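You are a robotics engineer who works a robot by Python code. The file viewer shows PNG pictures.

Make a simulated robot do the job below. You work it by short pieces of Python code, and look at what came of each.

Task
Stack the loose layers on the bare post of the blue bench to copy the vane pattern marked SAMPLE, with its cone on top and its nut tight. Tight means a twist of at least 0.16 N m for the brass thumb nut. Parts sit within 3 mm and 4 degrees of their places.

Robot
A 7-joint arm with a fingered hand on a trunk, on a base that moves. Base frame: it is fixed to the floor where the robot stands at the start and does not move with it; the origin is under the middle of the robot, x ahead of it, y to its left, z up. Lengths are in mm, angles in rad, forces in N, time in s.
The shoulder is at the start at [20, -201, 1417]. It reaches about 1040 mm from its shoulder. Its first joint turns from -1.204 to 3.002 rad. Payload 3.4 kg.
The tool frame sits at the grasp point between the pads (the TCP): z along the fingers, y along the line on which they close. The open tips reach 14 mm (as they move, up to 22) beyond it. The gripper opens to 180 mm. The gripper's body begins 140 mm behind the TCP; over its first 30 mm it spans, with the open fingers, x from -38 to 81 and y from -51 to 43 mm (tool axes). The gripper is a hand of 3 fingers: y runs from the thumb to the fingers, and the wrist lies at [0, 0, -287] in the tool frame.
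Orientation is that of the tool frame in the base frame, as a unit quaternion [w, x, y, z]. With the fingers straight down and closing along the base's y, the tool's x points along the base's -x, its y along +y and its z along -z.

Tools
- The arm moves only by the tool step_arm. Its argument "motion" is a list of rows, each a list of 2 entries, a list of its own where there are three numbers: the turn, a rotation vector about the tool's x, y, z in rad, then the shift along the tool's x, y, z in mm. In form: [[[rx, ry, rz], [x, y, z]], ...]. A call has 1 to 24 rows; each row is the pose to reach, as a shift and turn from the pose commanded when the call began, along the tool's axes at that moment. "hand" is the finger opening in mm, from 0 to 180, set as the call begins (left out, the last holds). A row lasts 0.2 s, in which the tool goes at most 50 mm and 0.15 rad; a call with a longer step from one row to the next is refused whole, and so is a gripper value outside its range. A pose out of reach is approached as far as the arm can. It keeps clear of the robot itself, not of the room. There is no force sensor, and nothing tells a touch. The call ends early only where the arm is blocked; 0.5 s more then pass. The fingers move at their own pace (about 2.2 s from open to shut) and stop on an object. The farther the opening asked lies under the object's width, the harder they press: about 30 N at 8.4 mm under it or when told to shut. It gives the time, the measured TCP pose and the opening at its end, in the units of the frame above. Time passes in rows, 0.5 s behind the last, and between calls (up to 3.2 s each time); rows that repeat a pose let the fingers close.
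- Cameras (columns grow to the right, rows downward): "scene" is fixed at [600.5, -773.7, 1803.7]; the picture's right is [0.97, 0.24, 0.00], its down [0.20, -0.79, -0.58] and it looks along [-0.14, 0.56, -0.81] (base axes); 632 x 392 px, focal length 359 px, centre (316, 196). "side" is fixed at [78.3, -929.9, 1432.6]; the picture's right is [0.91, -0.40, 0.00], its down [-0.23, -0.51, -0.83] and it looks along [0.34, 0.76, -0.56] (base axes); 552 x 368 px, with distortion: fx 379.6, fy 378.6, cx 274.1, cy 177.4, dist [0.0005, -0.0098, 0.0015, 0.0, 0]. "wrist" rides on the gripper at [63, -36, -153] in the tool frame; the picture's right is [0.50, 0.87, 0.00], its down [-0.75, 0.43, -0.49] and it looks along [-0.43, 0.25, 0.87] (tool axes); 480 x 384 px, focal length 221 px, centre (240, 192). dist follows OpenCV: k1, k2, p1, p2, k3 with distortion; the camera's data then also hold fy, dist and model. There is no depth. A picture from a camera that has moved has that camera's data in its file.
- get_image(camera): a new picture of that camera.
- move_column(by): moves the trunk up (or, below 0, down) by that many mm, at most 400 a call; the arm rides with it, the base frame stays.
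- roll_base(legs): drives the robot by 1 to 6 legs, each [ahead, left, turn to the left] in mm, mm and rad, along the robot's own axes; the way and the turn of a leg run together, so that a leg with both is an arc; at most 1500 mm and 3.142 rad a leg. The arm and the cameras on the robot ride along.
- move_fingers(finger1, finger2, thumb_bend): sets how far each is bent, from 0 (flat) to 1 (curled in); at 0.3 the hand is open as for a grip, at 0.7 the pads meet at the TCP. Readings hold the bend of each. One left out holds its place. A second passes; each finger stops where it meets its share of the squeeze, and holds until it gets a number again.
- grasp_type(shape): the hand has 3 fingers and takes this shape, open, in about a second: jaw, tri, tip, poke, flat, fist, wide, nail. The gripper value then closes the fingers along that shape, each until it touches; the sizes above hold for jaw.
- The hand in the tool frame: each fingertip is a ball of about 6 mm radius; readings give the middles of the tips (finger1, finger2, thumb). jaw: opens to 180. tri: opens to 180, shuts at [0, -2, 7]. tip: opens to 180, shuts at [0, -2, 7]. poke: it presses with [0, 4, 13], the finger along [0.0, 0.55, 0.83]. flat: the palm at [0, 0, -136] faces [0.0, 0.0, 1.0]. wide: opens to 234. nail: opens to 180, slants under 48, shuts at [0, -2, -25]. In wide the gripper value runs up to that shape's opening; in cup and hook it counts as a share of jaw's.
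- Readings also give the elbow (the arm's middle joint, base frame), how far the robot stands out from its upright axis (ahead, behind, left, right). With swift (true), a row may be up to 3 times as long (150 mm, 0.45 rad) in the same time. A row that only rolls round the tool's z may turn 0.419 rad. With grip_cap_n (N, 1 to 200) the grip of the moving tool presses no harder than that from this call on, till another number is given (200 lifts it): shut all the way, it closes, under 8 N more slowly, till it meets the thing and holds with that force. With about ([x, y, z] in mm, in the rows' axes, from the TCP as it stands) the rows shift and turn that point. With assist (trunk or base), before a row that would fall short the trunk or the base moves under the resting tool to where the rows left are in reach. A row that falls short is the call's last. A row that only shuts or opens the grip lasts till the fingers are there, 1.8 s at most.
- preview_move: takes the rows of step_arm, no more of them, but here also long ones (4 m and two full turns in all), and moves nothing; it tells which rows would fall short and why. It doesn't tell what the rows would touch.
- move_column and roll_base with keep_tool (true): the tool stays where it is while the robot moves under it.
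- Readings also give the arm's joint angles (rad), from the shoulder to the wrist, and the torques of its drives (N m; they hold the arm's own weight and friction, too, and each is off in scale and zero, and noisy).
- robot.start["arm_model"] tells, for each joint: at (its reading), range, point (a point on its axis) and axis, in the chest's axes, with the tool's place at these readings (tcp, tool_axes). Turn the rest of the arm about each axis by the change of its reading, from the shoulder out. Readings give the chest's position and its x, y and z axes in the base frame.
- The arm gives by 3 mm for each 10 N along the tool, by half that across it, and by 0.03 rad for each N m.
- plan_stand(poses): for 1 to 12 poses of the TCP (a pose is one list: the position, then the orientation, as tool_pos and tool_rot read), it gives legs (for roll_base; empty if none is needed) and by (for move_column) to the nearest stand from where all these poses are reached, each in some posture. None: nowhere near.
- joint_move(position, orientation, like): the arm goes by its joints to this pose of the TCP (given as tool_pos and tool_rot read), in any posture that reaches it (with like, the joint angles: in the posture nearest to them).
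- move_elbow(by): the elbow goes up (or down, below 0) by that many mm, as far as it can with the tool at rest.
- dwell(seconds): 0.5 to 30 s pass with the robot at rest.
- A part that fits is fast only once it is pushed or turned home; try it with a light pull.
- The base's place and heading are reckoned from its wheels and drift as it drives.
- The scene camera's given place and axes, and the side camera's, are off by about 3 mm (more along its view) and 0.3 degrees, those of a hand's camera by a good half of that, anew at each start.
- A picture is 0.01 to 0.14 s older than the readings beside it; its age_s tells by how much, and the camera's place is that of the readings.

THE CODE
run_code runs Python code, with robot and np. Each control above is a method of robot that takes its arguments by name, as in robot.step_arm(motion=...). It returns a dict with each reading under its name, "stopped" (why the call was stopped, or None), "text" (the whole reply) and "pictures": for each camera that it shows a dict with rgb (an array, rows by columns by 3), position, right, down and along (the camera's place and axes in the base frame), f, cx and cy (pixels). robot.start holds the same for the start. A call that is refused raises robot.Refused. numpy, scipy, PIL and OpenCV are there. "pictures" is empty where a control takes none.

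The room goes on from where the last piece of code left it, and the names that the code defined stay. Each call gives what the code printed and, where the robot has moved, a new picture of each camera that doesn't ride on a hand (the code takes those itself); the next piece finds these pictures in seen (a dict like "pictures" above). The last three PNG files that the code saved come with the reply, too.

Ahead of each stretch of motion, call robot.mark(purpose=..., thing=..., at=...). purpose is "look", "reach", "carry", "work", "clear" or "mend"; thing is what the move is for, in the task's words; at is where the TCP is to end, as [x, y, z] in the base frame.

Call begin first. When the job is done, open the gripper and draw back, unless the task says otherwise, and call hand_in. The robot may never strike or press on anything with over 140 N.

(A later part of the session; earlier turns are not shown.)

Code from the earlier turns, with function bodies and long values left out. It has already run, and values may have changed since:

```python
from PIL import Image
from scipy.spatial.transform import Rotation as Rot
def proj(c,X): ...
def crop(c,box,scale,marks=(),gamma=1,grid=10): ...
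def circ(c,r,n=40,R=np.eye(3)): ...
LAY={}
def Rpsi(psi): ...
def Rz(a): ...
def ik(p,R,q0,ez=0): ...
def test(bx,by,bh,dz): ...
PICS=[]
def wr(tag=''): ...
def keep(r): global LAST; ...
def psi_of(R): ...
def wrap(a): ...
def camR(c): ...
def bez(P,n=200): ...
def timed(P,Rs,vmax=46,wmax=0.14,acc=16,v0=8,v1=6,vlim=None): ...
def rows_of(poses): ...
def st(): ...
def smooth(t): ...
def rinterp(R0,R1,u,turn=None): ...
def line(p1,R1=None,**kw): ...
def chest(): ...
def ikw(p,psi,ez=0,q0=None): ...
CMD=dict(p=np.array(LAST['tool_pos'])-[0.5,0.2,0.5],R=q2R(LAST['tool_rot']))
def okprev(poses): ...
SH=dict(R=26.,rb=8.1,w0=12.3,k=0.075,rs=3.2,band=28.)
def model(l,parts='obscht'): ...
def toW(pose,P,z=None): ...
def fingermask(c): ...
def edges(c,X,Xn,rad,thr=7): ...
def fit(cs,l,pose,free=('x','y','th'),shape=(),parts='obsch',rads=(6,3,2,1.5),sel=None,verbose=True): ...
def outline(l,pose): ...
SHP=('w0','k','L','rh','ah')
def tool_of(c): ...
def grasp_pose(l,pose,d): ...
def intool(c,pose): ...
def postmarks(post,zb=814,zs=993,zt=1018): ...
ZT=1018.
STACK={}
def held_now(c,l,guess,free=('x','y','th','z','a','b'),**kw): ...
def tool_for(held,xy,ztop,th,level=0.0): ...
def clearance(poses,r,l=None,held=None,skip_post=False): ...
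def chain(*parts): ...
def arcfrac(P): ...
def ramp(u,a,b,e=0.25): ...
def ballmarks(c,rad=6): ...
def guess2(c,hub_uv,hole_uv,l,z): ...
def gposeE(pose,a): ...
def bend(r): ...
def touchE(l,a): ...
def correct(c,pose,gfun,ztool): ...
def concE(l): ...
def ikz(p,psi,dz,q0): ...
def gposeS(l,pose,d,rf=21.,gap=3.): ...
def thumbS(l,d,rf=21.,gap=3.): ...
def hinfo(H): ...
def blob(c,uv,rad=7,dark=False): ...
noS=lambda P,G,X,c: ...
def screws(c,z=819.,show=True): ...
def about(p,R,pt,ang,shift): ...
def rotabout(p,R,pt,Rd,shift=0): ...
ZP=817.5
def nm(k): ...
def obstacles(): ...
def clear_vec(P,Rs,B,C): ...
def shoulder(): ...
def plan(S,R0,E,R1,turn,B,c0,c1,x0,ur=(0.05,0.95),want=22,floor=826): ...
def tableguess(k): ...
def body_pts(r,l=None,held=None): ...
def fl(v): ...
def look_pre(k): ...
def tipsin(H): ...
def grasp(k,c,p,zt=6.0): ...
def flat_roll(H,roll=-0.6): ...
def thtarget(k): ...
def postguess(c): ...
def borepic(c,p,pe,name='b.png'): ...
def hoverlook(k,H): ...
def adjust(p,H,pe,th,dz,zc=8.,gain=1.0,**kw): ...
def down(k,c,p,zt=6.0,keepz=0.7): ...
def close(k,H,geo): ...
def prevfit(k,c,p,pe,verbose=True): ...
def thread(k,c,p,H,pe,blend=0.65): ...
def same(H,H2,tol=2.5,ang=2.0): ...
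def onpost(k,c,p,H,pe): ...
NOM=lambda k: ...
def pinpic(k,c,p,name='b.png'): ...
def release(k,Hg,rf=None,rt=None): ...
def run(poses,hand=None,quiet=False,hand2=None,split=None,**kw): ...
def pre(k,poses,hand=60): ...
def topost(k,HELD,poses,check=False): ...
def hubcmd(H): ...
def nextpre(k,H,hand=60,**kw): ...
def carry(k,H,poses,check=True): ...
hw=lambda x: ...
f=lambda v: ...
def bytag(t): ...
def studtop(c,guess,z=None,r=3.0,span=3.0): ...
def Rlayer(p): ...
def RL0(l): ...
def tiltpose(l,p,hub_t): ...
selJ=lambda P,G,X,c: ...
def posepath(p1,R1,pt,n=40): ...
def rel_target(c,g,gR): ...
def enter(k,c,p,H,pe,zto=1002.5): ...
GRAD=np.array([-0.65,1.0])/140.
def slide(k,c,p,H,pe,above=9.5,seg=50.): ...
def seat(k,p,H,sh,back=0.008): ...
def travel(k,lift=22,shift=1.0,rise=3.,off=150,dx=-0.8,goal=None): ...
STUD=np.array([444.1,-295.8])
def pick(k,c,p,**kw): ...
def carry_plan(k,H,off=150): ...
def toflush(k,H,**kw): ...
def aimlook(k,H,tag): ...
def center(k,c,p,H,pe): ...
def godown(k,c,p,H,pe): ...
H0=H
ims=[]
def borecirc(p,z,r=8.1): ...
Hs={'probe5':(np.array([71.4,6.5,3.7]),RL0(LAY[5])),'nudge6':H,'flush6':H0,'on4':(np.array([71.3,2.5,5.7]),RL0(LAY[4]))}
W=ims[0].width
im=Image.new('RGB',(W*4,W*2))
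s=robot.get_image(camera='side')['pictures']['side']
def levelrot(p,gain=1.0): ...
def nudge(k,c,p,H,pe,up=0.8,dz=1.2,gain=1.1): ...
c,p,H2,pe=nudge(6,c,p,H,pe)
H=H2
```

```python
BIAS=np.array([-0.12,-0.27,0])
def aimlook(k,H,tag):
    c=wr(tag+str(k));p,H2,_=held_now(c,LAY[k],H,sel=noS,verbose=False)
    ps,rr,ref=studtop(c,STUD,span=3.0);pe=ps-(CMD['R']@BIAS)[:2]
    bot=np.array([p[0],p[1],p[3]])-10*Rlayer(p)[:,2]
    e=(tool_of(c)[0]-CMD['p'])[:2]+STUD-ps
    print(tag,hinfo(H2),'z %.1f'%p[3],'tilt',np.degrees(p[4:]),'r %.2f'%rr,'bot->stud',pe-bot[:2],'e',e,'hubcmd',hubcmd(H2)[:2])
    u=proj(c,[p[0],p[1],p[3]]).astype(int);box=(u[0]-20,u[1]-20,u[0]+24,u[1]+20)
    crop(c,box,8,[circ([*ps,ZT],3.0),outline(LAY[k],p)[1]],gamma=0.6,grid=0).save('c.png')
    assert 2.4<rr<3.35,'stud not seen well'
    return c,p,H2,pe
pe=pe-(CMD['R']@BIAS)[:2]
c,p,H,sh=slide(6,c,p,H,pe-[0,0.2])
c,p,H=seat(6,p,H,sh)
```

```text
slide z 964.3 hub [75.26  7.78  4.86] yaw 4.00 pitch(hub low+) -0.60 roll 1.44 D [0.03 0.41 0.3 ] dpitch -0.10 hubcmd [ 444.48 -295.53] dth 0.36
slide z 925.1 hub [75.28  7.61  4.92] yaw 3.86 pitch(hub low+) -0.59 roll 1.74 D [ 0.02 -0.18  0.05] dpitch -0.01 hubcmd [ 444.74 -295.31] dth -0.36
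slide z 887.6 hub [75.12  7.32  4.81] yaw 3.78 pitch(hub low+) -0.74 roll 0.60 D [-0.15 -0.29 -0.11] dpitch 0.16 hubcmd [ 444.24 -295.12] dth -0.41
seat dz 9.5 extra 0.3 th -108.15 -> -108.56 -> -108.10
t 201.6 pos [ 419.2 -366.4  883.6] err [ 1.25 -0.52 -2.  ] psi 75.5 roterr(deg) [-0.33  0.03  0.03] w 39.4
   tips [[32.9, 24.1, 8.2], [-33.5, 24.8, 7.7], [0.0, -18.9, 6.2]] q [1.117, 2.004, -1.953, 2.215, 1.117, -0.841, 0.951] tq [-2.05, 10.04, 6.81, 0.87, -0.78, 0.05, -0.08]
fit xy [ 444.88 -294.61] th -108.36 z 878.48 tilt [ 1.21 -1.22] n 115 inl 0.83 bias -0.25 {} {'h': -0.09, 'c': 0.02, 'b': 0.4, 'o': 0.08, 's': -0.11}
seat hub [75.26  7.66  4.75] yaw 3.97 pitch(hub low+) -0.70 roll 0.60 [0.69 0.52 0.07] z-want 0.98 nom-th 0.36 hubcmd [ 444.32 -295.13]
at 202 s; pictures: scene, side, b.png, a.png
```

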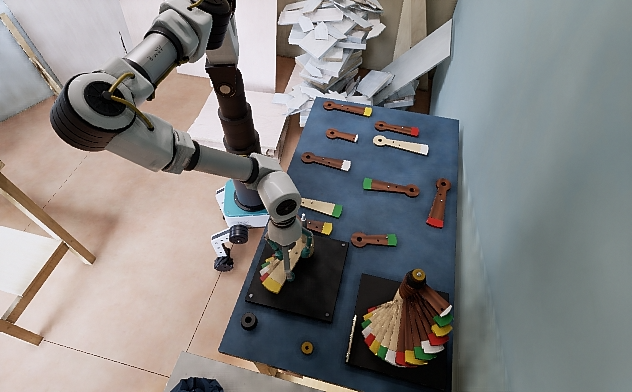

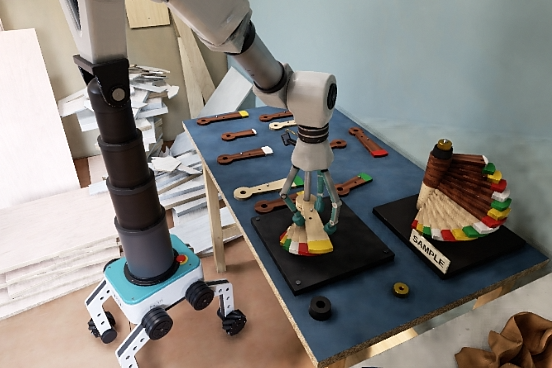

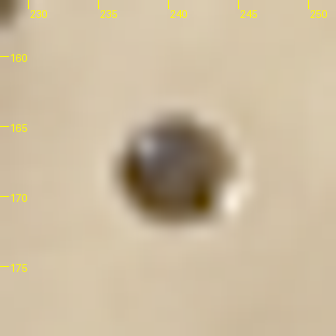

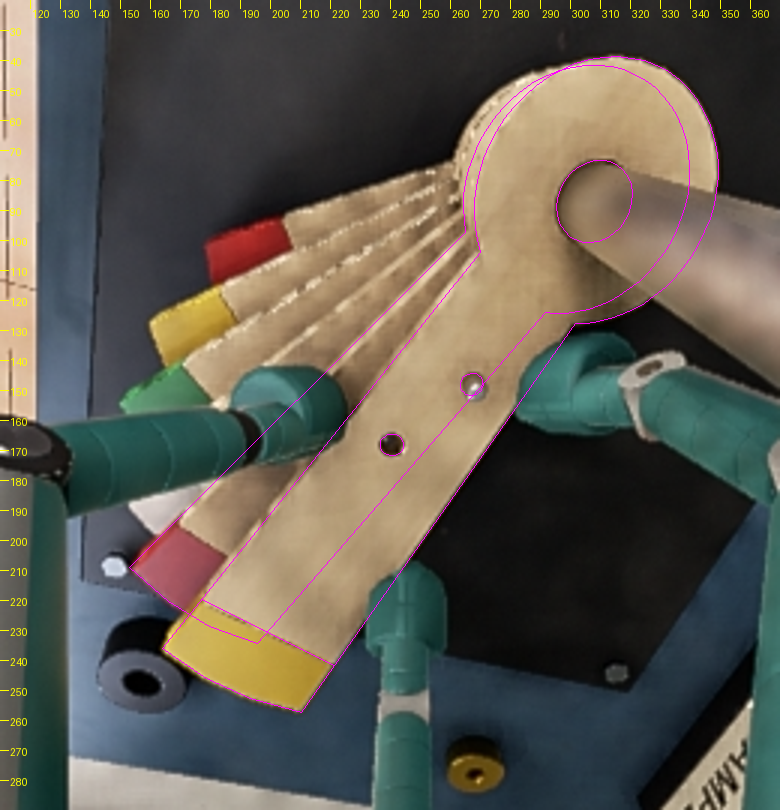

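```python
def release(k,Hg,rf=None,rt=None):
    robot.mark(purpose='clear',thing=nm(k),at=[float(x) for x in CMD['p']])
    f=np.array(LAST['fingertips']);y=Hg[0][1]+LAY[k]['w0']+6
    if rf is None: rf=2*(y+1.3)-1.0
    if rt is None: rt=-f[2,1]+10
    print('release to',rf,rt)
    keep(robot.move_fingers(finger1=bend(rf),finger2=bend(rf+2),thumb_bend=bend(rt)));st()
    c=wr('rel%d'%k);h=Hg[0].copy();t,R=tool_of(c);hw=t+R@h;Rl=R@Hg[1]
    p,_=fit(c,LAY[k],[hw[0],hw[1],np.arctan2(Rl[1,0],Rl[0,0]),hw[2],0,0],('x','y','th','z'),sel=noS)
    p2,_=fit(c,LAY[k],p,('x','y','th','z','a','b'),sel=noS,verbose=False)
    STACK[k]=p;H=intool(c,p);print('RELEASED',k,'z-want %.2f'%(p[3]-ZP-10*k),'nom-th %.2f'%np.degrees(wrap(NOM(k)-p[2])),'free tilt',np.degrees(p2[4:]),hinfo(H))
    l=LAY[k];g=[]
    for f in LAST['fingertips']:
        x=H[1].T@(np.array(f)-H[0]);g.append(abs(x[1])-6-(l['w0']+l['k']*x[0]))
    print('  gaps',np.round(g,1));pinpic(k,c,p,'b.png')
    assert abs(p[3]-ZP-10*k)<2.2 and abs(np.degrees(p2[5]))<1.2,'not flat'
    return c,p,H,g
def nextplan(k,H,**kw):
    c,p,H,g=release(k,H)
    crop(c,(110,20,370,290),2.5,outline(LAY[k],p)).save('c.png')
    poses=travel(k+1,shift=float(np.clip(4-min(g[:2]),0.5,4.5)),rise=1.5,dx=-2.0,**kw);print(len(poses),okprev(poses))
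    return poses
poses=nextplan(6,H)
for q,Q in poses[::2]: print(q,round(np.degrees(psi_of(Q))),'D %.0f'%np.linalg.norm(q+[0,0,287]-shoulder()))
```

```text
release to 53.06505399426748 28.9
t 202.7 pos [ 417.7 -366.8  884.3] err [-0.25 -0.92 -1.3 ] psi 75.5 roterr(deg) [-0.33  0.03  0.03] w 60.1
   tips [[47.2, 27.9, 7.3], [-47.5, 28.7, 7.8], [-0.5, -30.9, 7.6]] q [1.115, 2.004, -1.955, 2.217, 1.115, -0.84, 0.951] tq [-1.21, 9.43, 6.84, 0.87, -0.65, -0.04, 0.0]
fit xy [ 444.24 -296.5 ] th -108.20 z 877.20 tilt [0. 0.] n 118 inl 0.80 bias -0.26 {} {'h': -0.07, 'c': 0.37, 'b': 0.56, 'o': 0.03, 's': -0.07}
RELEASED 6 z-want -0.30 nom-th 0.20 free tilt [0.17 0.64] hub [75.46  8.55  5.58] yaw 3.94 pitch(hub low+) -1.95 roll 1.86
  gaps [ 1.1  1.  10. ]
len 414 pen 0.2 minclear 21.6 zmax 932
turn 105.01973347465106
18 True
[ 420.34 -368.56  887.92] 75 D 467
[ 433.27 -372.28  925.54] 76 D 463
[ 493.44 -354.1   931.13] 90 D 489
[ 528.71 -320.    922.92] 106 D 497
[ 540.59 -273.23  911.39] 122 D 487
[ 528.8  -225.85  900.82] 138 D 460
[ 502.98 -183.86  891.55] 154 D 428
[ 469.62 -147.68  881.54] 170 D 394
[ 426.59 -113.55  858.35] -180 D 366
at 203 s; pictures: scene, side, b.png, c.png
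```

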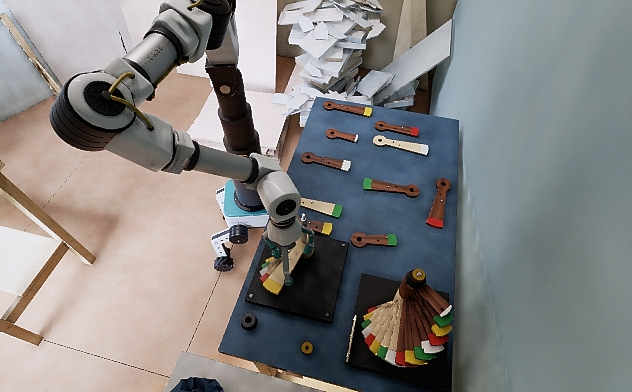

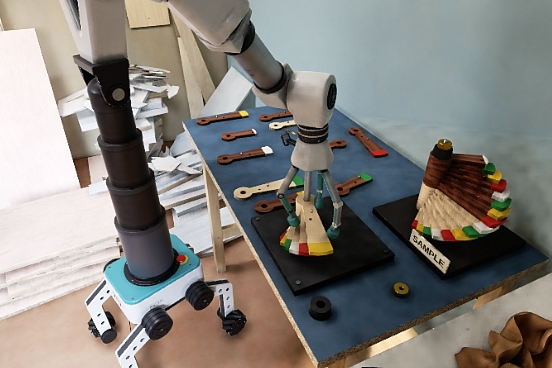

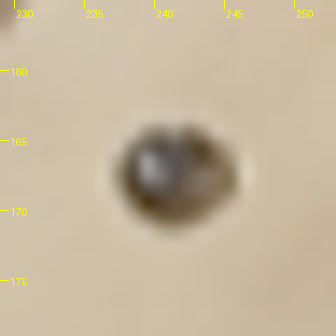

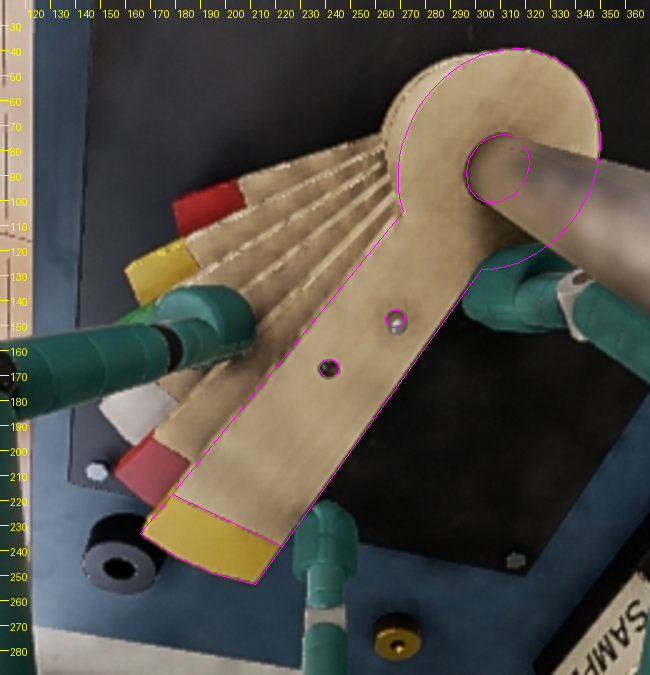

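```python
def pre(k,poses,hand=61):
    robot.mark(purpose='reach',thing=nm(k),at=fl([*poses[-1][0][:2],815.5]))
    run(poses,hand2=hand,split=len(poses)//2,quiet=True);print('q',LAST['joint angles'],LAST['fingertips'])
    return look_pre(k)
def look_pre(k):
    c=wr('pre%d'%k);p,_=fit(c,LAY[k],tableguess(k),('x','y','th','z'),rads=(8,5,3,2,1.5),verbose=False)
    p,l=fit(c,LAY[k],p,('x','y','th','z'),shape=SHP,rads=(3,2,1.5))
    ok=abs(l['L']-LAY[k]['L'])<4 and abs(l['rh']-LAY[k]['rh'])<3 and abs(l['w0']-12.1)<0.7 and abs(p[3]-809.3)<3
    print('pre ok',ok,hinfo(intool(c,p)),tool_of(c)[0]-CMD['p'],'pin below %.1f'%LAY[k-1]['rp'])
    if ok: LAY[k]=l;LAY[k]['pose']=p
    crop(c,(110,20,370,290),3,outline(LAY[k],p)).save('a.png')
    return c,p,ok
c,p,ok=pre(7,poses)
```

```text
elbow [248.3, -417.0, 1380.7] tcp [541.6, -273.4, 910.9]
  elbow [308.4, -391.0, 1329.5] tcp [421.4, -109.8, 844.1]
q [0.846, 1.508, -1.787, 2.44, 0.731, -1.068, -0.075] [[31.9, 17.3, 6.5], [-32.2, 19.5, 8.0], [0.0, -37.2, 6.9]]
fit xy [ 345.8  -114.29] th -3.40 z 809.20 tilt [0. 0.] n 209 inl 0.99 bias -0.16 {'w0': 12.113, 'k': 0.078, 'L': 178.913, 'rh': 46.948, 'ah': -3.348} {'h': -0.03, 'c': -0.01, 'b': 0.02, 's': -0.0, 'o': -0.01, 'S': -0.0}
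pre ok True hub [77.92 -4.93 34.17] yaw 3.60 pitch(hub low+) -0.25 roll -0.29 [ 1.68  1.64 -1.33] pin below 47.4
at 207 s; pictures: scene, side, a.png
```

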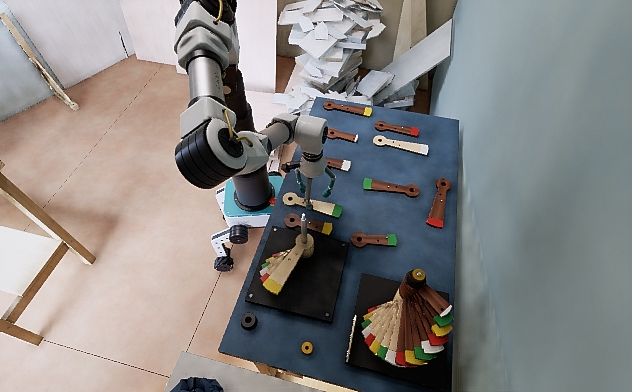

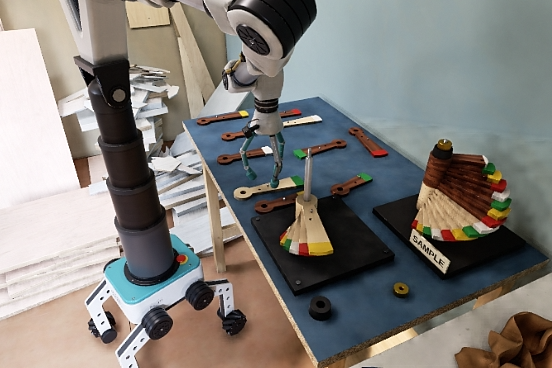

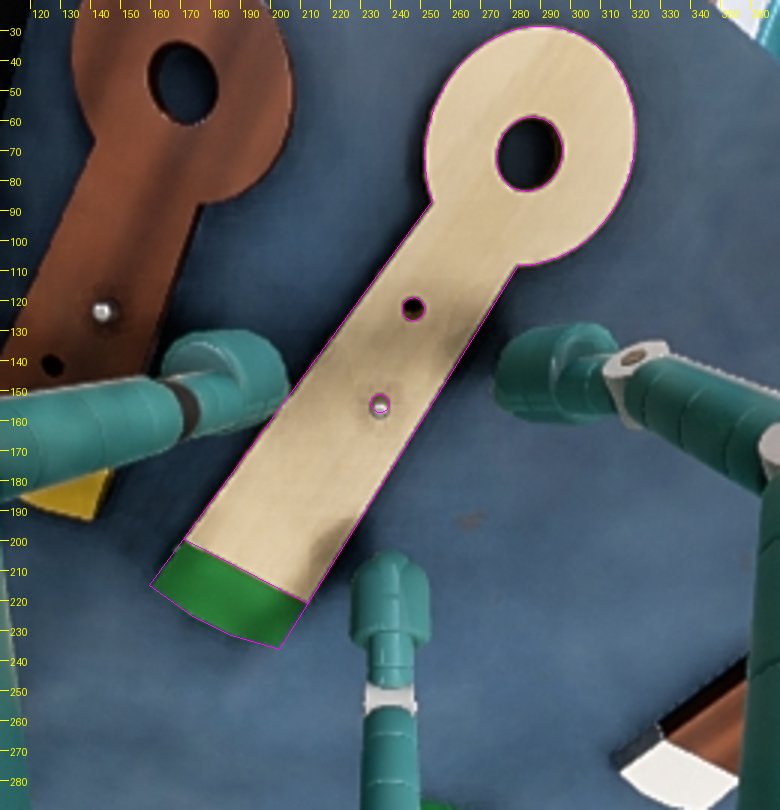

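```python
def toflush(k,H,zf=1016.,**kw):
    poses=carry_plan(k,H,**kw);print(len(poses));run(poses,quiet=True);print('elbow',LAST['elbow'],'q',LAST['joint angles'])
    c=wr('hover%d'%k);p,H2,_=held_now(c,LAY[k],H,sel=noS,verbose=False);e=tool_of(c)[0]-CMD['p']
    print('hover',hinfo(H2),'tilt',np.degrees(p[4:]),'err',e,'hub->stud',STUD-p[:2],'z',p[3].round(1))
    q=prevfit(k,c,p,STUD,verbose=False);print('prev heading now %.2f, at release %.2f'%(np.degrees(q[2]),np.degrees(STACK[k-1][2])))
    crop(c,(150,20,370,240),3,outline(LAY[k-1],q)+[circ([*STUD,ZT],3.5)]).save('b.png')
    assert same(H,H2,2.5,2.0) and np.linalg.norm(STUD-p[:2])<4.5,'hover'
    assert abs(wrap(q[2]-STACK[k-1][2]))<0.03,'prev moved'
    d=0.75*(HC-hubcmd(H2)[:2])+0.25*(STUD-p[:2])
    run(adjust(p,H2,p[:2]+d,thtarget(k),zf-p[3],zc=7),quiet=True)
    c,p,H3,pe=aimlook(k,H2,'flush')
    assert same(H2,H3,1.5,1.2),'flush'
    return c,p,H3,pe
HC=np.array([444.6,-295.9])
def botoff(p,pe): return pe-(np.array([p[0],p[1],p[3]])-9*Rlayer(p)[:,2])[:2]
def stepto(k,p,H,d,zto,v=3.0):
    hubC=hubcmd(H);a=wrap(thtarget(k)-p[2]);a=a if abs(a)>0.004 else 0.;dz=p[3]-zto
    n=max(2,int(np.ceil(dz/v)));zs=np.linspace(0,dz,n+1)[1:];zs[0]=min(zs[0],max(0.4,p[3]-1007))
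    run([about(CMD['p'],CMD['R'],hubC,a,np.r_[d,-z]) for z in zs],quiet=True)
def godown(k,c,p,H,pe):
    stepto(k,p,H,0.85*botoff(p,pe),1007.8)
    c,p,H2,pe=aimlook(k,H,'cent');assert same(H,H2,1.2,1.0),'cent';H=H2
    d=botoff(p,pe);assert np.linalg.norm(d)<1.8,'off'
    stepto(k,p,H,0.8*d if np.linalg.norm(d)>0.25 else 0*d,1002.0,v=2.2)
    c,p,H2,pe=aimlook(k,H,'probe')
    assert H[0][2]-H2[0][2]<0.7,'caught on the rim'
    return slide(k,c,p,H2,pe)
def slide(k,c,p,H,pe,above=9.5,seg=55.):
    zend=ZP+10*k+above;sh=0.7*botoff(p,pe)
    zg=lambda p,H:p[3]-np.sin(p[5])*H[0][0]
    z=zg(p,H);n=max(1,int(np.ceil((z-zend)/seg)));stops=np.linspace(z,zend,n+1)[1:]
    for i,zs in enumerate(stops):
        z=zg(p,H);dz=z-zs;hubC=hubcmd(H);P=[];Rs=[];zz=np.linspace(0,dz,60)
        for x in zz:
            u=min(1,x/3.)
            q,Q=about(CMD['p'],CMD['R'],hubC,min(1,x/min(dz,20))*wrap(thtarget(k)-p[2])*0.7,np.r_[u*sh+GRAD*x,-x]);P.append(q);Rs.append(Q)
        vl=np.where(z-zz>992,5.,18.)
        run(timed(P,Rs,vmax=18,wmax=0.04,acc=6,v0=4,v1=6 if i<n-1 else 4,vlim=vl),quiet=True)
        c=wr('slide%d_%d'%(k,i));p,H2,_=held_now(c,LAY[k],H,sel=noS,verbose=False)
        D=(H2[0]-H[0])
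        print('slide z %.1f'%p[3],hinfo(H2),'D',D,'tilt',np.degrees(p[4:]),'hubcmd',hubcmd(H2)[:2],'dth %.2f'%np.degrees(wrap(thtarget(k)-p[2])))
        H=H2;m=np.linalg.norm(D[:2])
        sh=(CMD['R']@np.r_[D[:2],0])[:2]/m*min(0.6,1.2*m) if m>0.2 else np.zeros(2)
        if abs(np.degrees(p[5]))>3.2 or m>2.5:
            crop(c,(110,20,370,290),3.5,outline(LAY[k],p)).save('a.png');raise RuntimeError('rubs')
    return c,p,H,sh
GRAD=np.array([-0.3,0.8])/140.
def seat(k,p,H,sh,back=0.008):
    th1=thtarget(k);th2=th1+np.clip(NOM(k)-th1,-back,back)
    ztop=p[3]-np.sin(p[5])*H[0][0];zg=H[0][2]+H[1][2,0]*H[0][0]
    extra=min(0.3,zg-5.0)
    dz=ztop-(ZP+10*k-extra)
    hubC=hubcmd(H);z=np.linspace(0,dz,50);P=[];Rs=[]
    for x in z:
        u=min(1,x/2.0);v=np.clip((x-(dz-4))/4,0,1)
        q,Q=about(CMD['p'],CMD['R'],hubC,u*wrap(th1-p[2])+v*(th2-th1),np.r_[u*sh*0.6,-x]);P.append(q);Rs.append(Q)
    print('seat dz %.1f extra %.1f th %.2f -> %.2f -> %.2f'%(dz,extra,*np.degrees([p[2],th1,th2])))
    run(timed(P,Rs,vmax=3.5,wmax=0.04,acc=2,v0=2.5,v1=2),quiet=True)
    c=wr('seat%d'%k);p,H2,_=held_now(c,LAY[k],H,sel=noS,verbose=False);print('seat',hinfo(H2),'D',H2[0]-H[0],'tilt',np.degrees(p[4:]),tool_of(c)[0]-CMD['p'],'z-want %.2f'%(p[3]-ZP-10*k),'nom-th %.2f'%np.degrees(wrap(NOM(k)-p[2])),LAST['fingertips'])
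    pinpic(k,c,p);crop(c,(110,20,370,290),3,outline(LAY[k],p)+outline(LAY[k-1],STACK[k-1])[:1]).save('a.png')
    return c,p,H2
HELD=pick(7,c,p,zt=6.3)
c,p,H,pe=toflush(7,HELD)
```

```text
free 7.579242695662266
fit xy [ 344.61 -114.9 ] th -3.34 z 808.53 tilt [0. 0.] n 205 inl 0.99 bias -0.23 {} {'h': 0.0, 'c': 0.13, 'b': 0.09, 's': -0.03, 'o': -0.03, 'S': -0.01}
low hub [76.63 -2.9   6.17] yaw 4.61 pitch(hub low+) 0.05 roll -0.21 [[43.0, 23.7, -0.5], [106.7, 31.1, -2.0], [79.1, -28.0, -0.7]] err [ 1.68  1.64 -1.33] -> [ 0.61  0.77 -1.84]
t 209.9 pos [ 421.  -109.5  815.5] err [ 0.45  1.55 -0.94] psi -178.63 roterr(deg) [-0.12  0.11  0.05] w 38.9
   tips [[31.1, 24.1, 6.3], [-31.9, 25.4, 7.9], [0.0, -18.9, 6.9]] q [0.892, 1.457, -1.904, 2.367, 0.675, -1.009, -0.059] tq [6.31, 10.81, 5.29, 4.08, -0.76, 0.19, -0.07]
fit xy [ 344.83 -104.05] th -2.72 z 809.07 tilt [-0.51  0.16] n 190 inl 1.00 bias -0.25 {} {'h': -0.07, 'c': 0.01, 'b': 0.03, 's': -0.03, 'o': -0.02, 'S': 0.03}
grip hub [76.25  7.75  5.6 ] yaw 4.01 pitch(hub low+) -0.15 roll 0.33 [[43.9, 19.5, -0.5], [106.7, 25.2, -1.9], [77.9, -21.2, -1.2]]
fit xy [ 344.19 -103.54] th -2.58 z 832.10 tilt [-2.11  0.25] n 190 inl 0.97 bias -0.30 {} {'h': -0.1, 'c': -0.04, 'b': -0.03, 's': 0.0, 'o': -0.06, 'S': 0.04}
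lift hub [76.28  7.94  5.34] yaw 3.87 pitch(hub low+) -0.26 roll 1.91 [[44.0, 19.2, -0.1], [106.8, 24.8, -1.2], [77.9, -21.6, -1.9]] elbow [311.7, -390.3, 1330.9]
turn -98.49144733644192
len 416 pen 0.2 minclear 19.7 zmax 1070
17
elbow [62.2, -414.7, 1425.6] q [1.311, 2.227, -1.569, 2.337, 1.508, -1.293, 0.576]
hover hub [76.06  7.82  5.47] yaw 3.85 pitch(hub low+) -0.25 roll 1.20 tilt [ 0.44 -0.31] err [-1.22 -0.35 -1.94] hub->stud [1.29 0.84] z 1037.5
prev heading now -108.50, at release -108.20
adjust [0.58 0.51] -0.2 -21.5
flush hub [76.05  7.79  5.43] yaw 3.83 pitch(hub low+) -0.31 roll 0.99 z 1017.5 tilt [ 0.75 -0.22] r 2.62 bot->stud [ 0.13 -0.24] e [-0.79  0.44] hubcmd [ 444.81 -295.8 ]
at 217 s; pictures: scene, side, a.png, b.png, c.png
```

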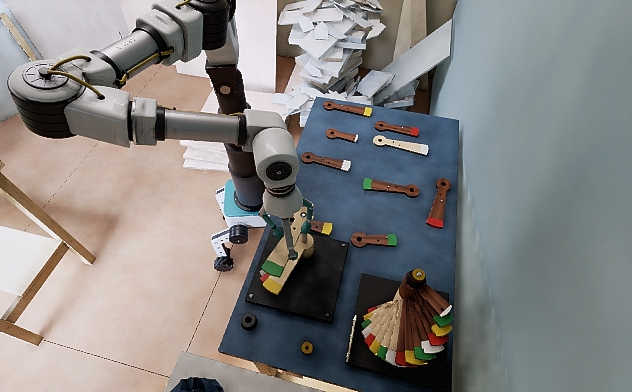

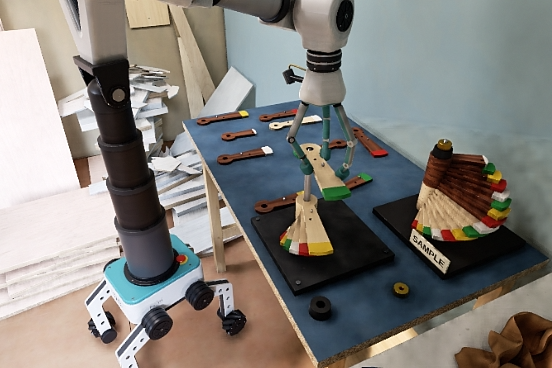

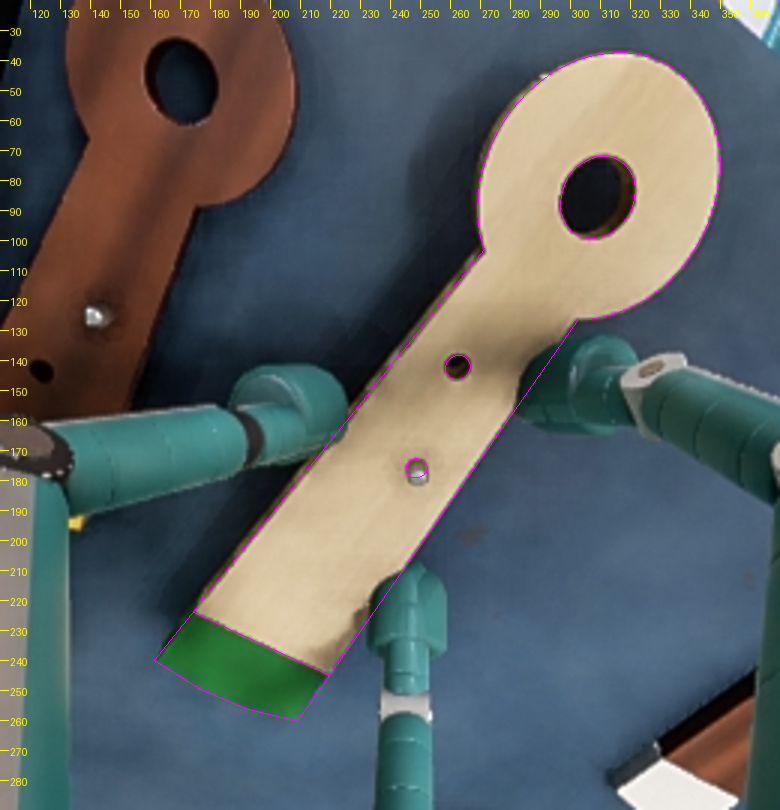

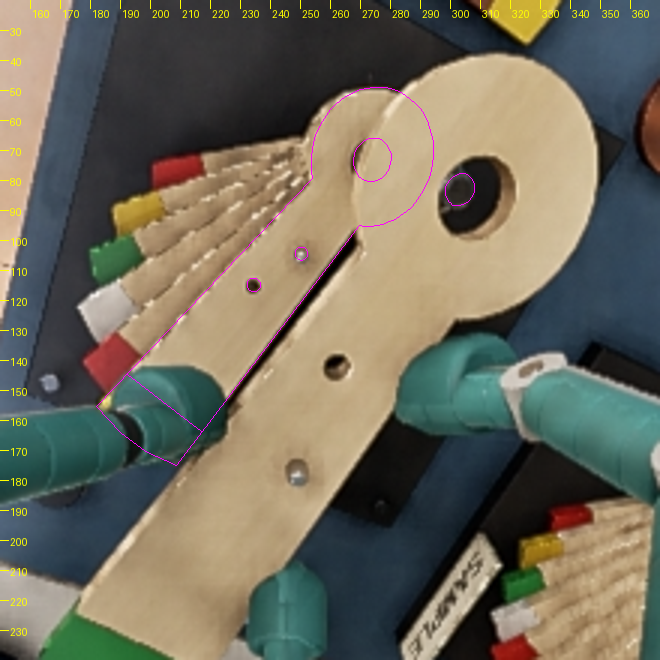

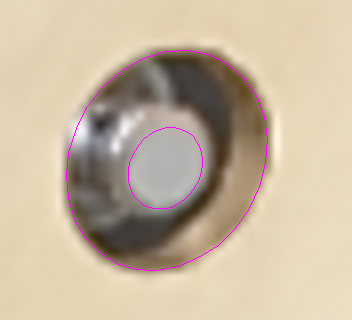

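```python
c,p,H,sh=godown(7,c,p,H,pe)
c,p,H=seat(7,p,H,sh)
```

```text
cent hub [76.06  7.87  5.45] yaw 3.85 pitch(hub low+) -0.28 roll 1.13 z 1007.0 tilt [ 0.61 -0.21] r 2.77 bot->stud [-0.21  0.14] e [-0.42  0.21] hubcmd [ 445.01 -296.  ]
probe hub [76.03  7.78  5.32] yaw 3.78 pitch(hub low+) -0.37 roll 0.88 z 1004.0 tilt [ 0.87 -0.1 ] r 2.61 bot->stud [ 0.27 -0.11] e [-0.79  0.44] hubcmd [ 444.91 -296.02]
slide z 951.4 hub [76.17  7.31  5.09] yaw 3.34 pitch(hub low+) -0.53 roll 1.21 D [ 0.13 -0.47 -0.23] tilt [0.49 0.08] hubcmd [ 444.54 -295.59] dth -0.23
slide z 894.1 hub [76.05  7.56  5.44] yaw 3.57 pitch(hub low+) -0.37 roll 0.34 D [-0.12  0.25  0.35] tilt [ 1.36 -0.05] hubcmd [ 444.13 -295.2 ] dth -0.05
seat dz 7.0 extra 0.3 th -100.98 -> -101.03 -> -101.00
seat hub [75.83  7.63  3.18] yaw 3.55 pitch(hub low+) -1.77 roll -0.33 D [-0.22  0.07 -2.25] tilt [2.   1.34] [ 0.43 -0.14 -0.41] z-want 2.93 nom-th -0.02 [[33.1, 23.5, 7.5], [-32.2, 25.1, 7.6], [0.0, -18.9, 6.9]]
at 225 s; pictures: scene, side, c.png, b.png, a.png
```

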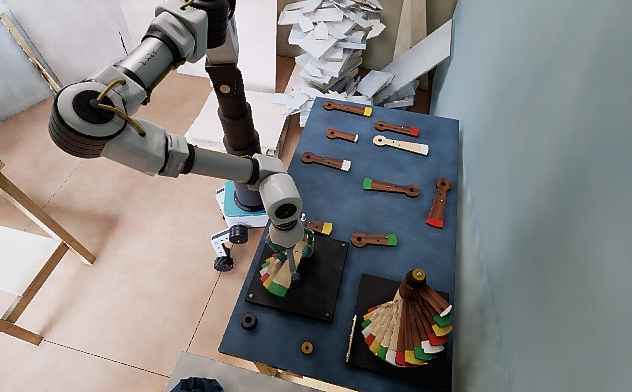

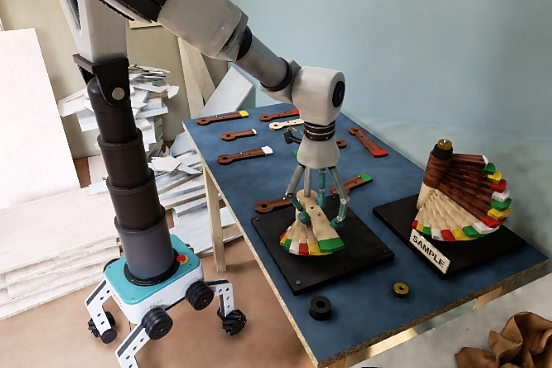

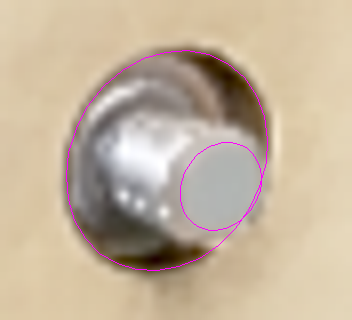

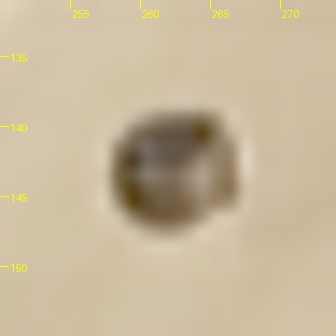

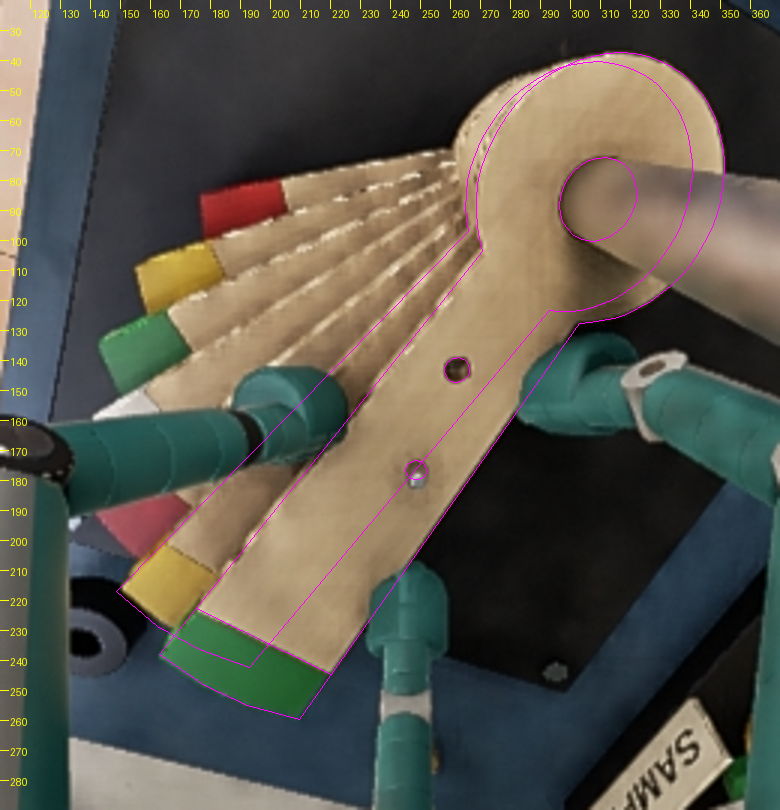

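```python
_wr0=wr
def wr(tag=''):
    c=_wr0(tag);t=tool_of(c)[0];tp=np.array(LAST['tool_pos'])
    if np.linalg.norm(CMD['p'][:2]-STUD)<95 and CMD['p'][2]>850:
        est=np.r_[0.5*(t[:2]+tp[:2]),0.27*t[2]+0.27*tp[2]+0.46*(CMD['p'][2]-0.5)]
        c['position']=np.array(c['position'])+est-t
    return c
c,p,H,g=release(7,H)
crop(c,(110,20,370,290),3,outline(LAY[7],p)).save('a.png')
s=robot.get_image(camera='side')['pictures']['side'];crop(s,(270,180,360,265),9,[]).save('c.png')
```

```text
release to 53.07760767099797 28.9
t 225.6 pos [ 428.3 -369.4  893.8] err [ 1.56  0.27 -0.71] psi 82.45 roterr(deg) [-0.04  0.12 -0.06] w 60.7
   tips [[47.0, 28.1, 7.8], [-48.2, 29.1, 7.2], [0.6, -31.7, 6.8]] q [1.306, 2.039, -2.026, 2.189, 1.189, -0.929, 0.717] tq [-1.74, 5.33, 7.99, 0.87, -0.73, -0.01, -0.07]
fit xy [ 445.9 -295.4] th -101.78 z 887.87 tilt [0. 0.] n 109 inl 0.74 bias -0.26 {} {'o': 0.09, 'h': -0.04, 'b': 0.56, 's': -0.05}
RELEASED 7 z-want 0.37 nom-th 0.78 free tilt [-0.11  1.67] hub [76.1   8.15  5.63] yaw 4.33 pitch(hub low+) -0.41 roll 1.68
  gaps [1.9 2.7 9.8]
Traceback (most recent call last):
  File "code103", line 8, in <module>
    c,p,H,g=release(7,H)
            ~~~~~~~^^^^^
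  File "code99", line 16, in release
    assert abs(p[3]-ZP-10*k)<2.2 and abs(np.degrees(p2[5]))<1.2,'not flat'
           ^^^^^^^^^^^^^^^^^^^^^^^^^^^^^^^^^^^^^^^^^^^^^^^^^^^^
AssertionError: not flat
at 226 s; pictures: scene, side, b.png
```

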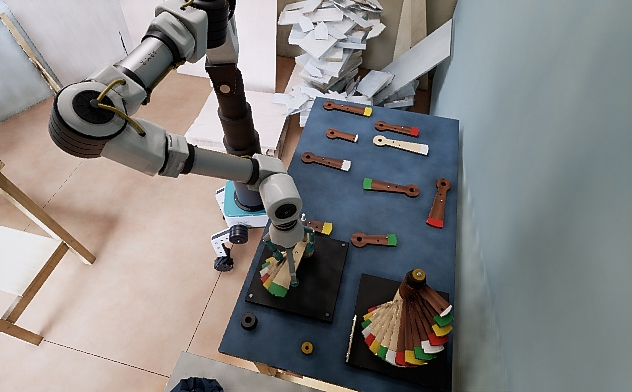

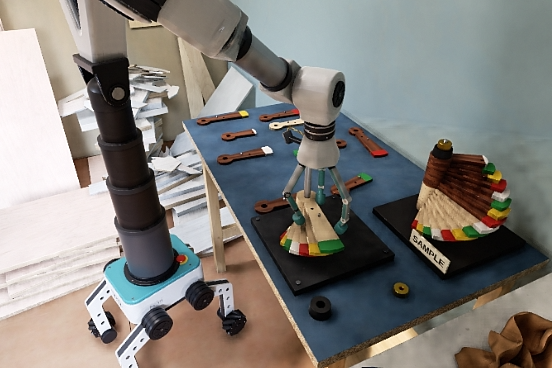

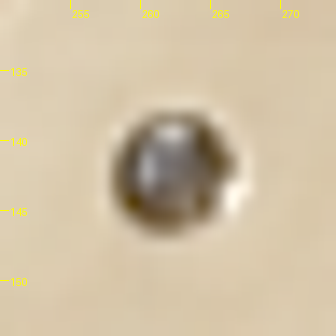

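```python
c=wr('rel7b');p=STACK[7]
selR=lambda P,G,X,c:(G!='S')&~((G=='o')&(P[:,1]<-8))&~((G=='b')&(P[:,1]>0))
for s_ in (noS,selR):
    p2,_=fit(c,LAY[7],p,('x','y','th','z','a','b'),sel=s_,rads=(2,1.5))
    p3,_=fit(c,LAY[7],p,('x','y','th','z'),sel=s_,rads=(2,1.5))
crop(c,(140,25,370,270),5.5,outline(LAY[7],p3)).save('a.png')
s=robot.get_image(camera='side')['pictures']['side'];crop(s,(270,180,360,265),10,[]).save('c.png')
```

```text
fit xy [ 445.65 -295.56] th -101.20 z 888.05 tilt [1.15 1.47] n 115 inl 0.82 bias -0.32 {} {'h': -0.07, 'c': -0.02, 'b': 0.21, 'o': 0.08, 's': -0.05}
fit xy [ 445.86 -295.41] th -101.77 z 887.88 tilt [0. 0.] n 110 inl 0.76 bias -0.24 {} {'o': 0.06, 'h': -0.04, 'b': 0.55, 's': -0.04}
fit xy [ 445.53 -295.59] th -101.02 z 888.18 tilt [0.22 1.69] n 97 inl 0.87 bias -0.25 {} {'h': -0.05, 'c': -0.01, 'b': 0.27, 'o': 0.01, 's': -0.06}
fit xy [ 445.72 -295.37] th -101.70 z 887.97 tilt [0. 0.] n 85 inl 0.89 bias -0.24 {} {'o': 0.08, 'h': -0.05, 'b': 0.39, 's': -0.06}
at 226 s; pictures: a.png, c.png
```

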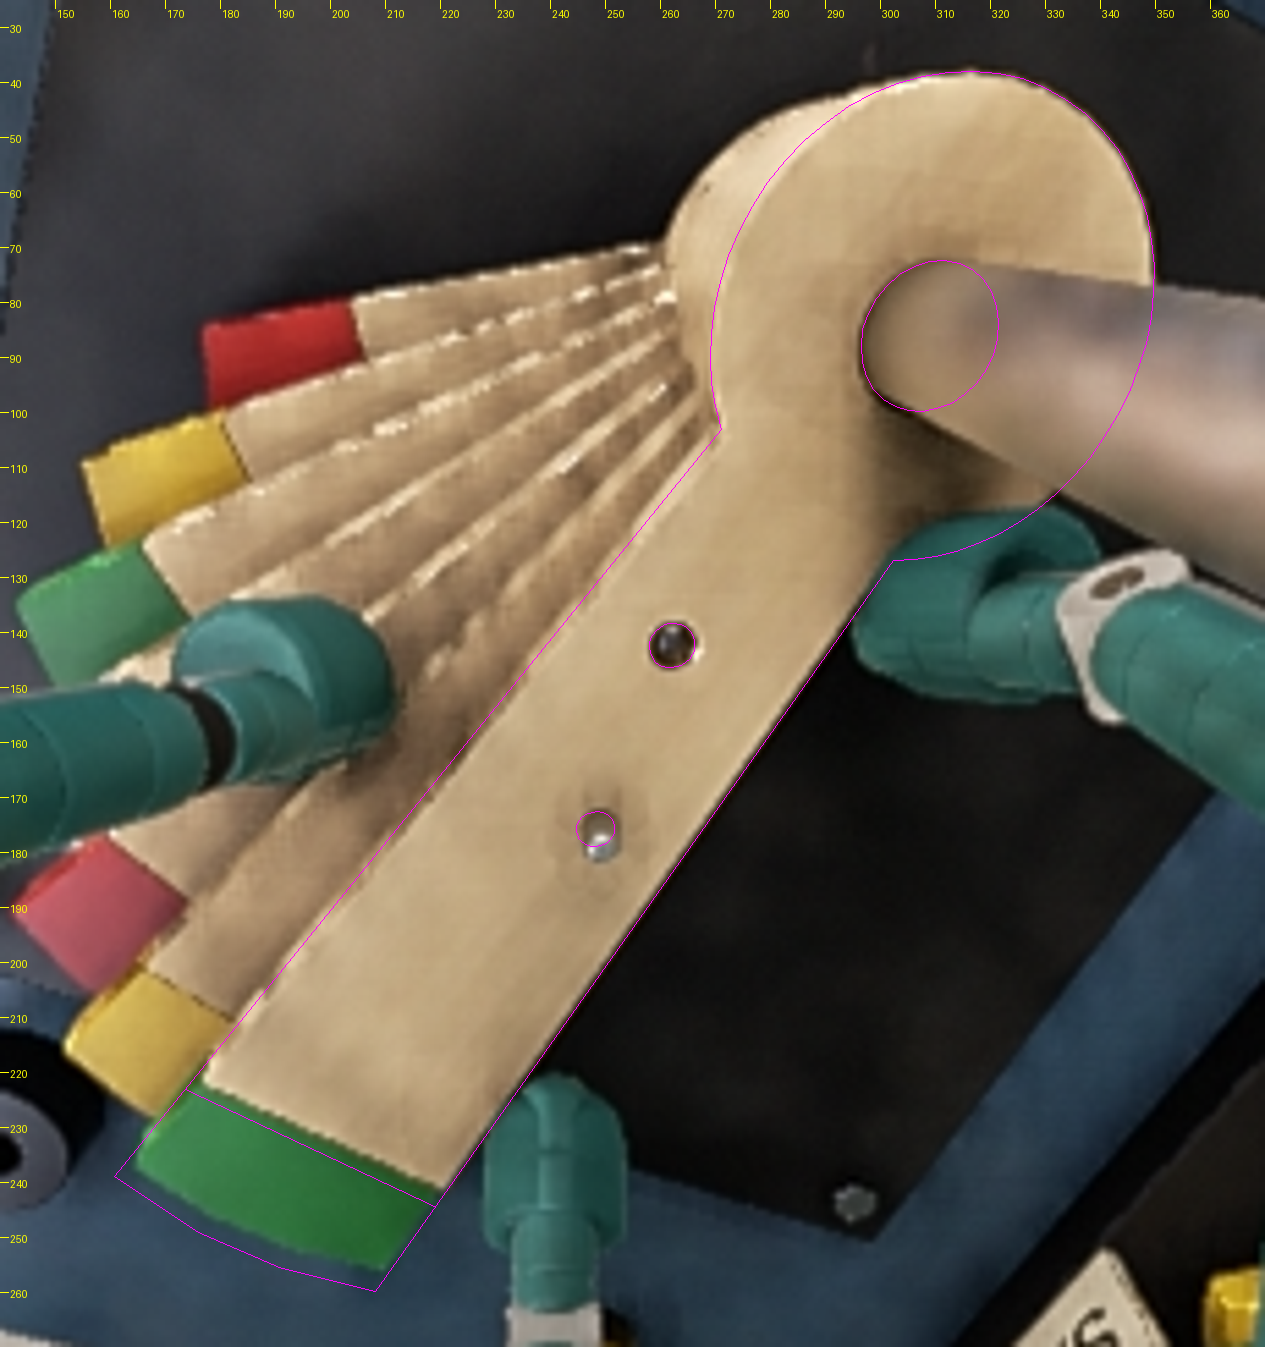

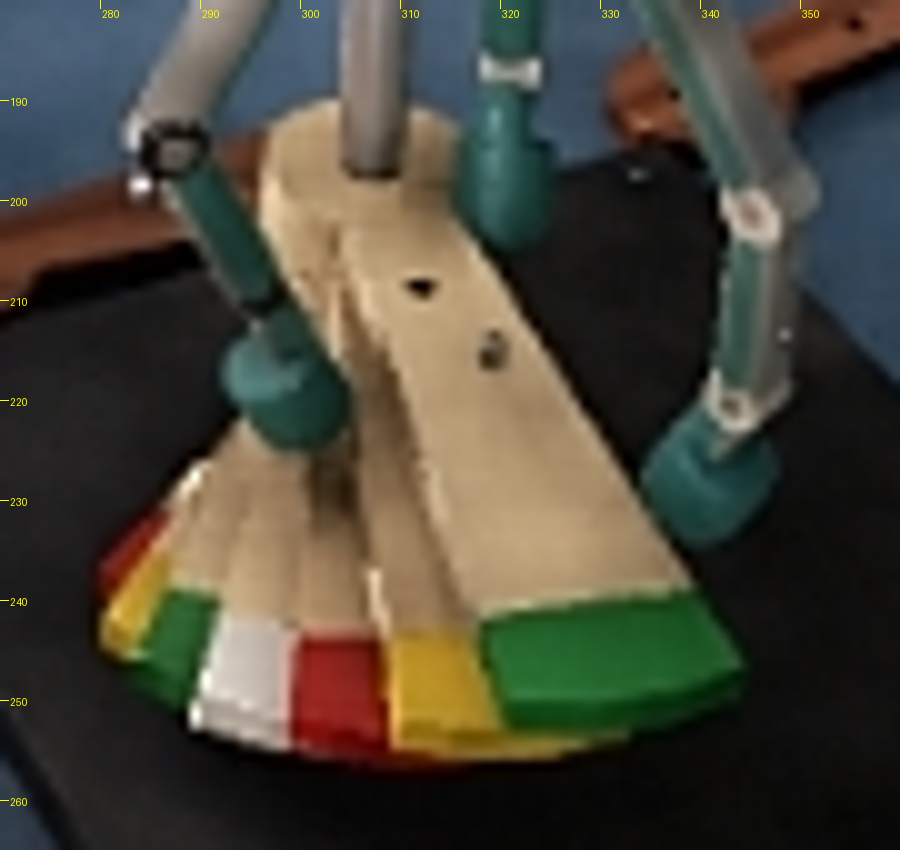

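```python
def bandbox(k,p):
    l=LAY[k];L=l['L'];hw=lambda x:l['w0']+l['k']*x;xb=L-l['band']
    return toW(p,np.array([[xb,hw(xb)*0.2],[xb,-hw(xb)],[L-4,-hw(L-4)],[L,-8],[L,4]]))
hub=p2[:2]
marks=[bandbox(j,[*hub,STACK[j][2],ZP+10*j,0,0]) for j in range(1,8)]
crop(c,(135,60,275,270),6,marks).save('a.png')
s2=robot.get_image(camera='scene')['pictures']['scene']
crop(s2,(245,235,325,305),10,[]).save('b.png')
for j in range(1,8): print(j,np.degrees(STACK[j][2]).round(2))
```

```text
1 -143.59
2 -137.28
3 -130.33
4 -122.91
5 -115.73
6 -108.2
7 -101.78
at 226 s; pictures: a.png, b.png
```

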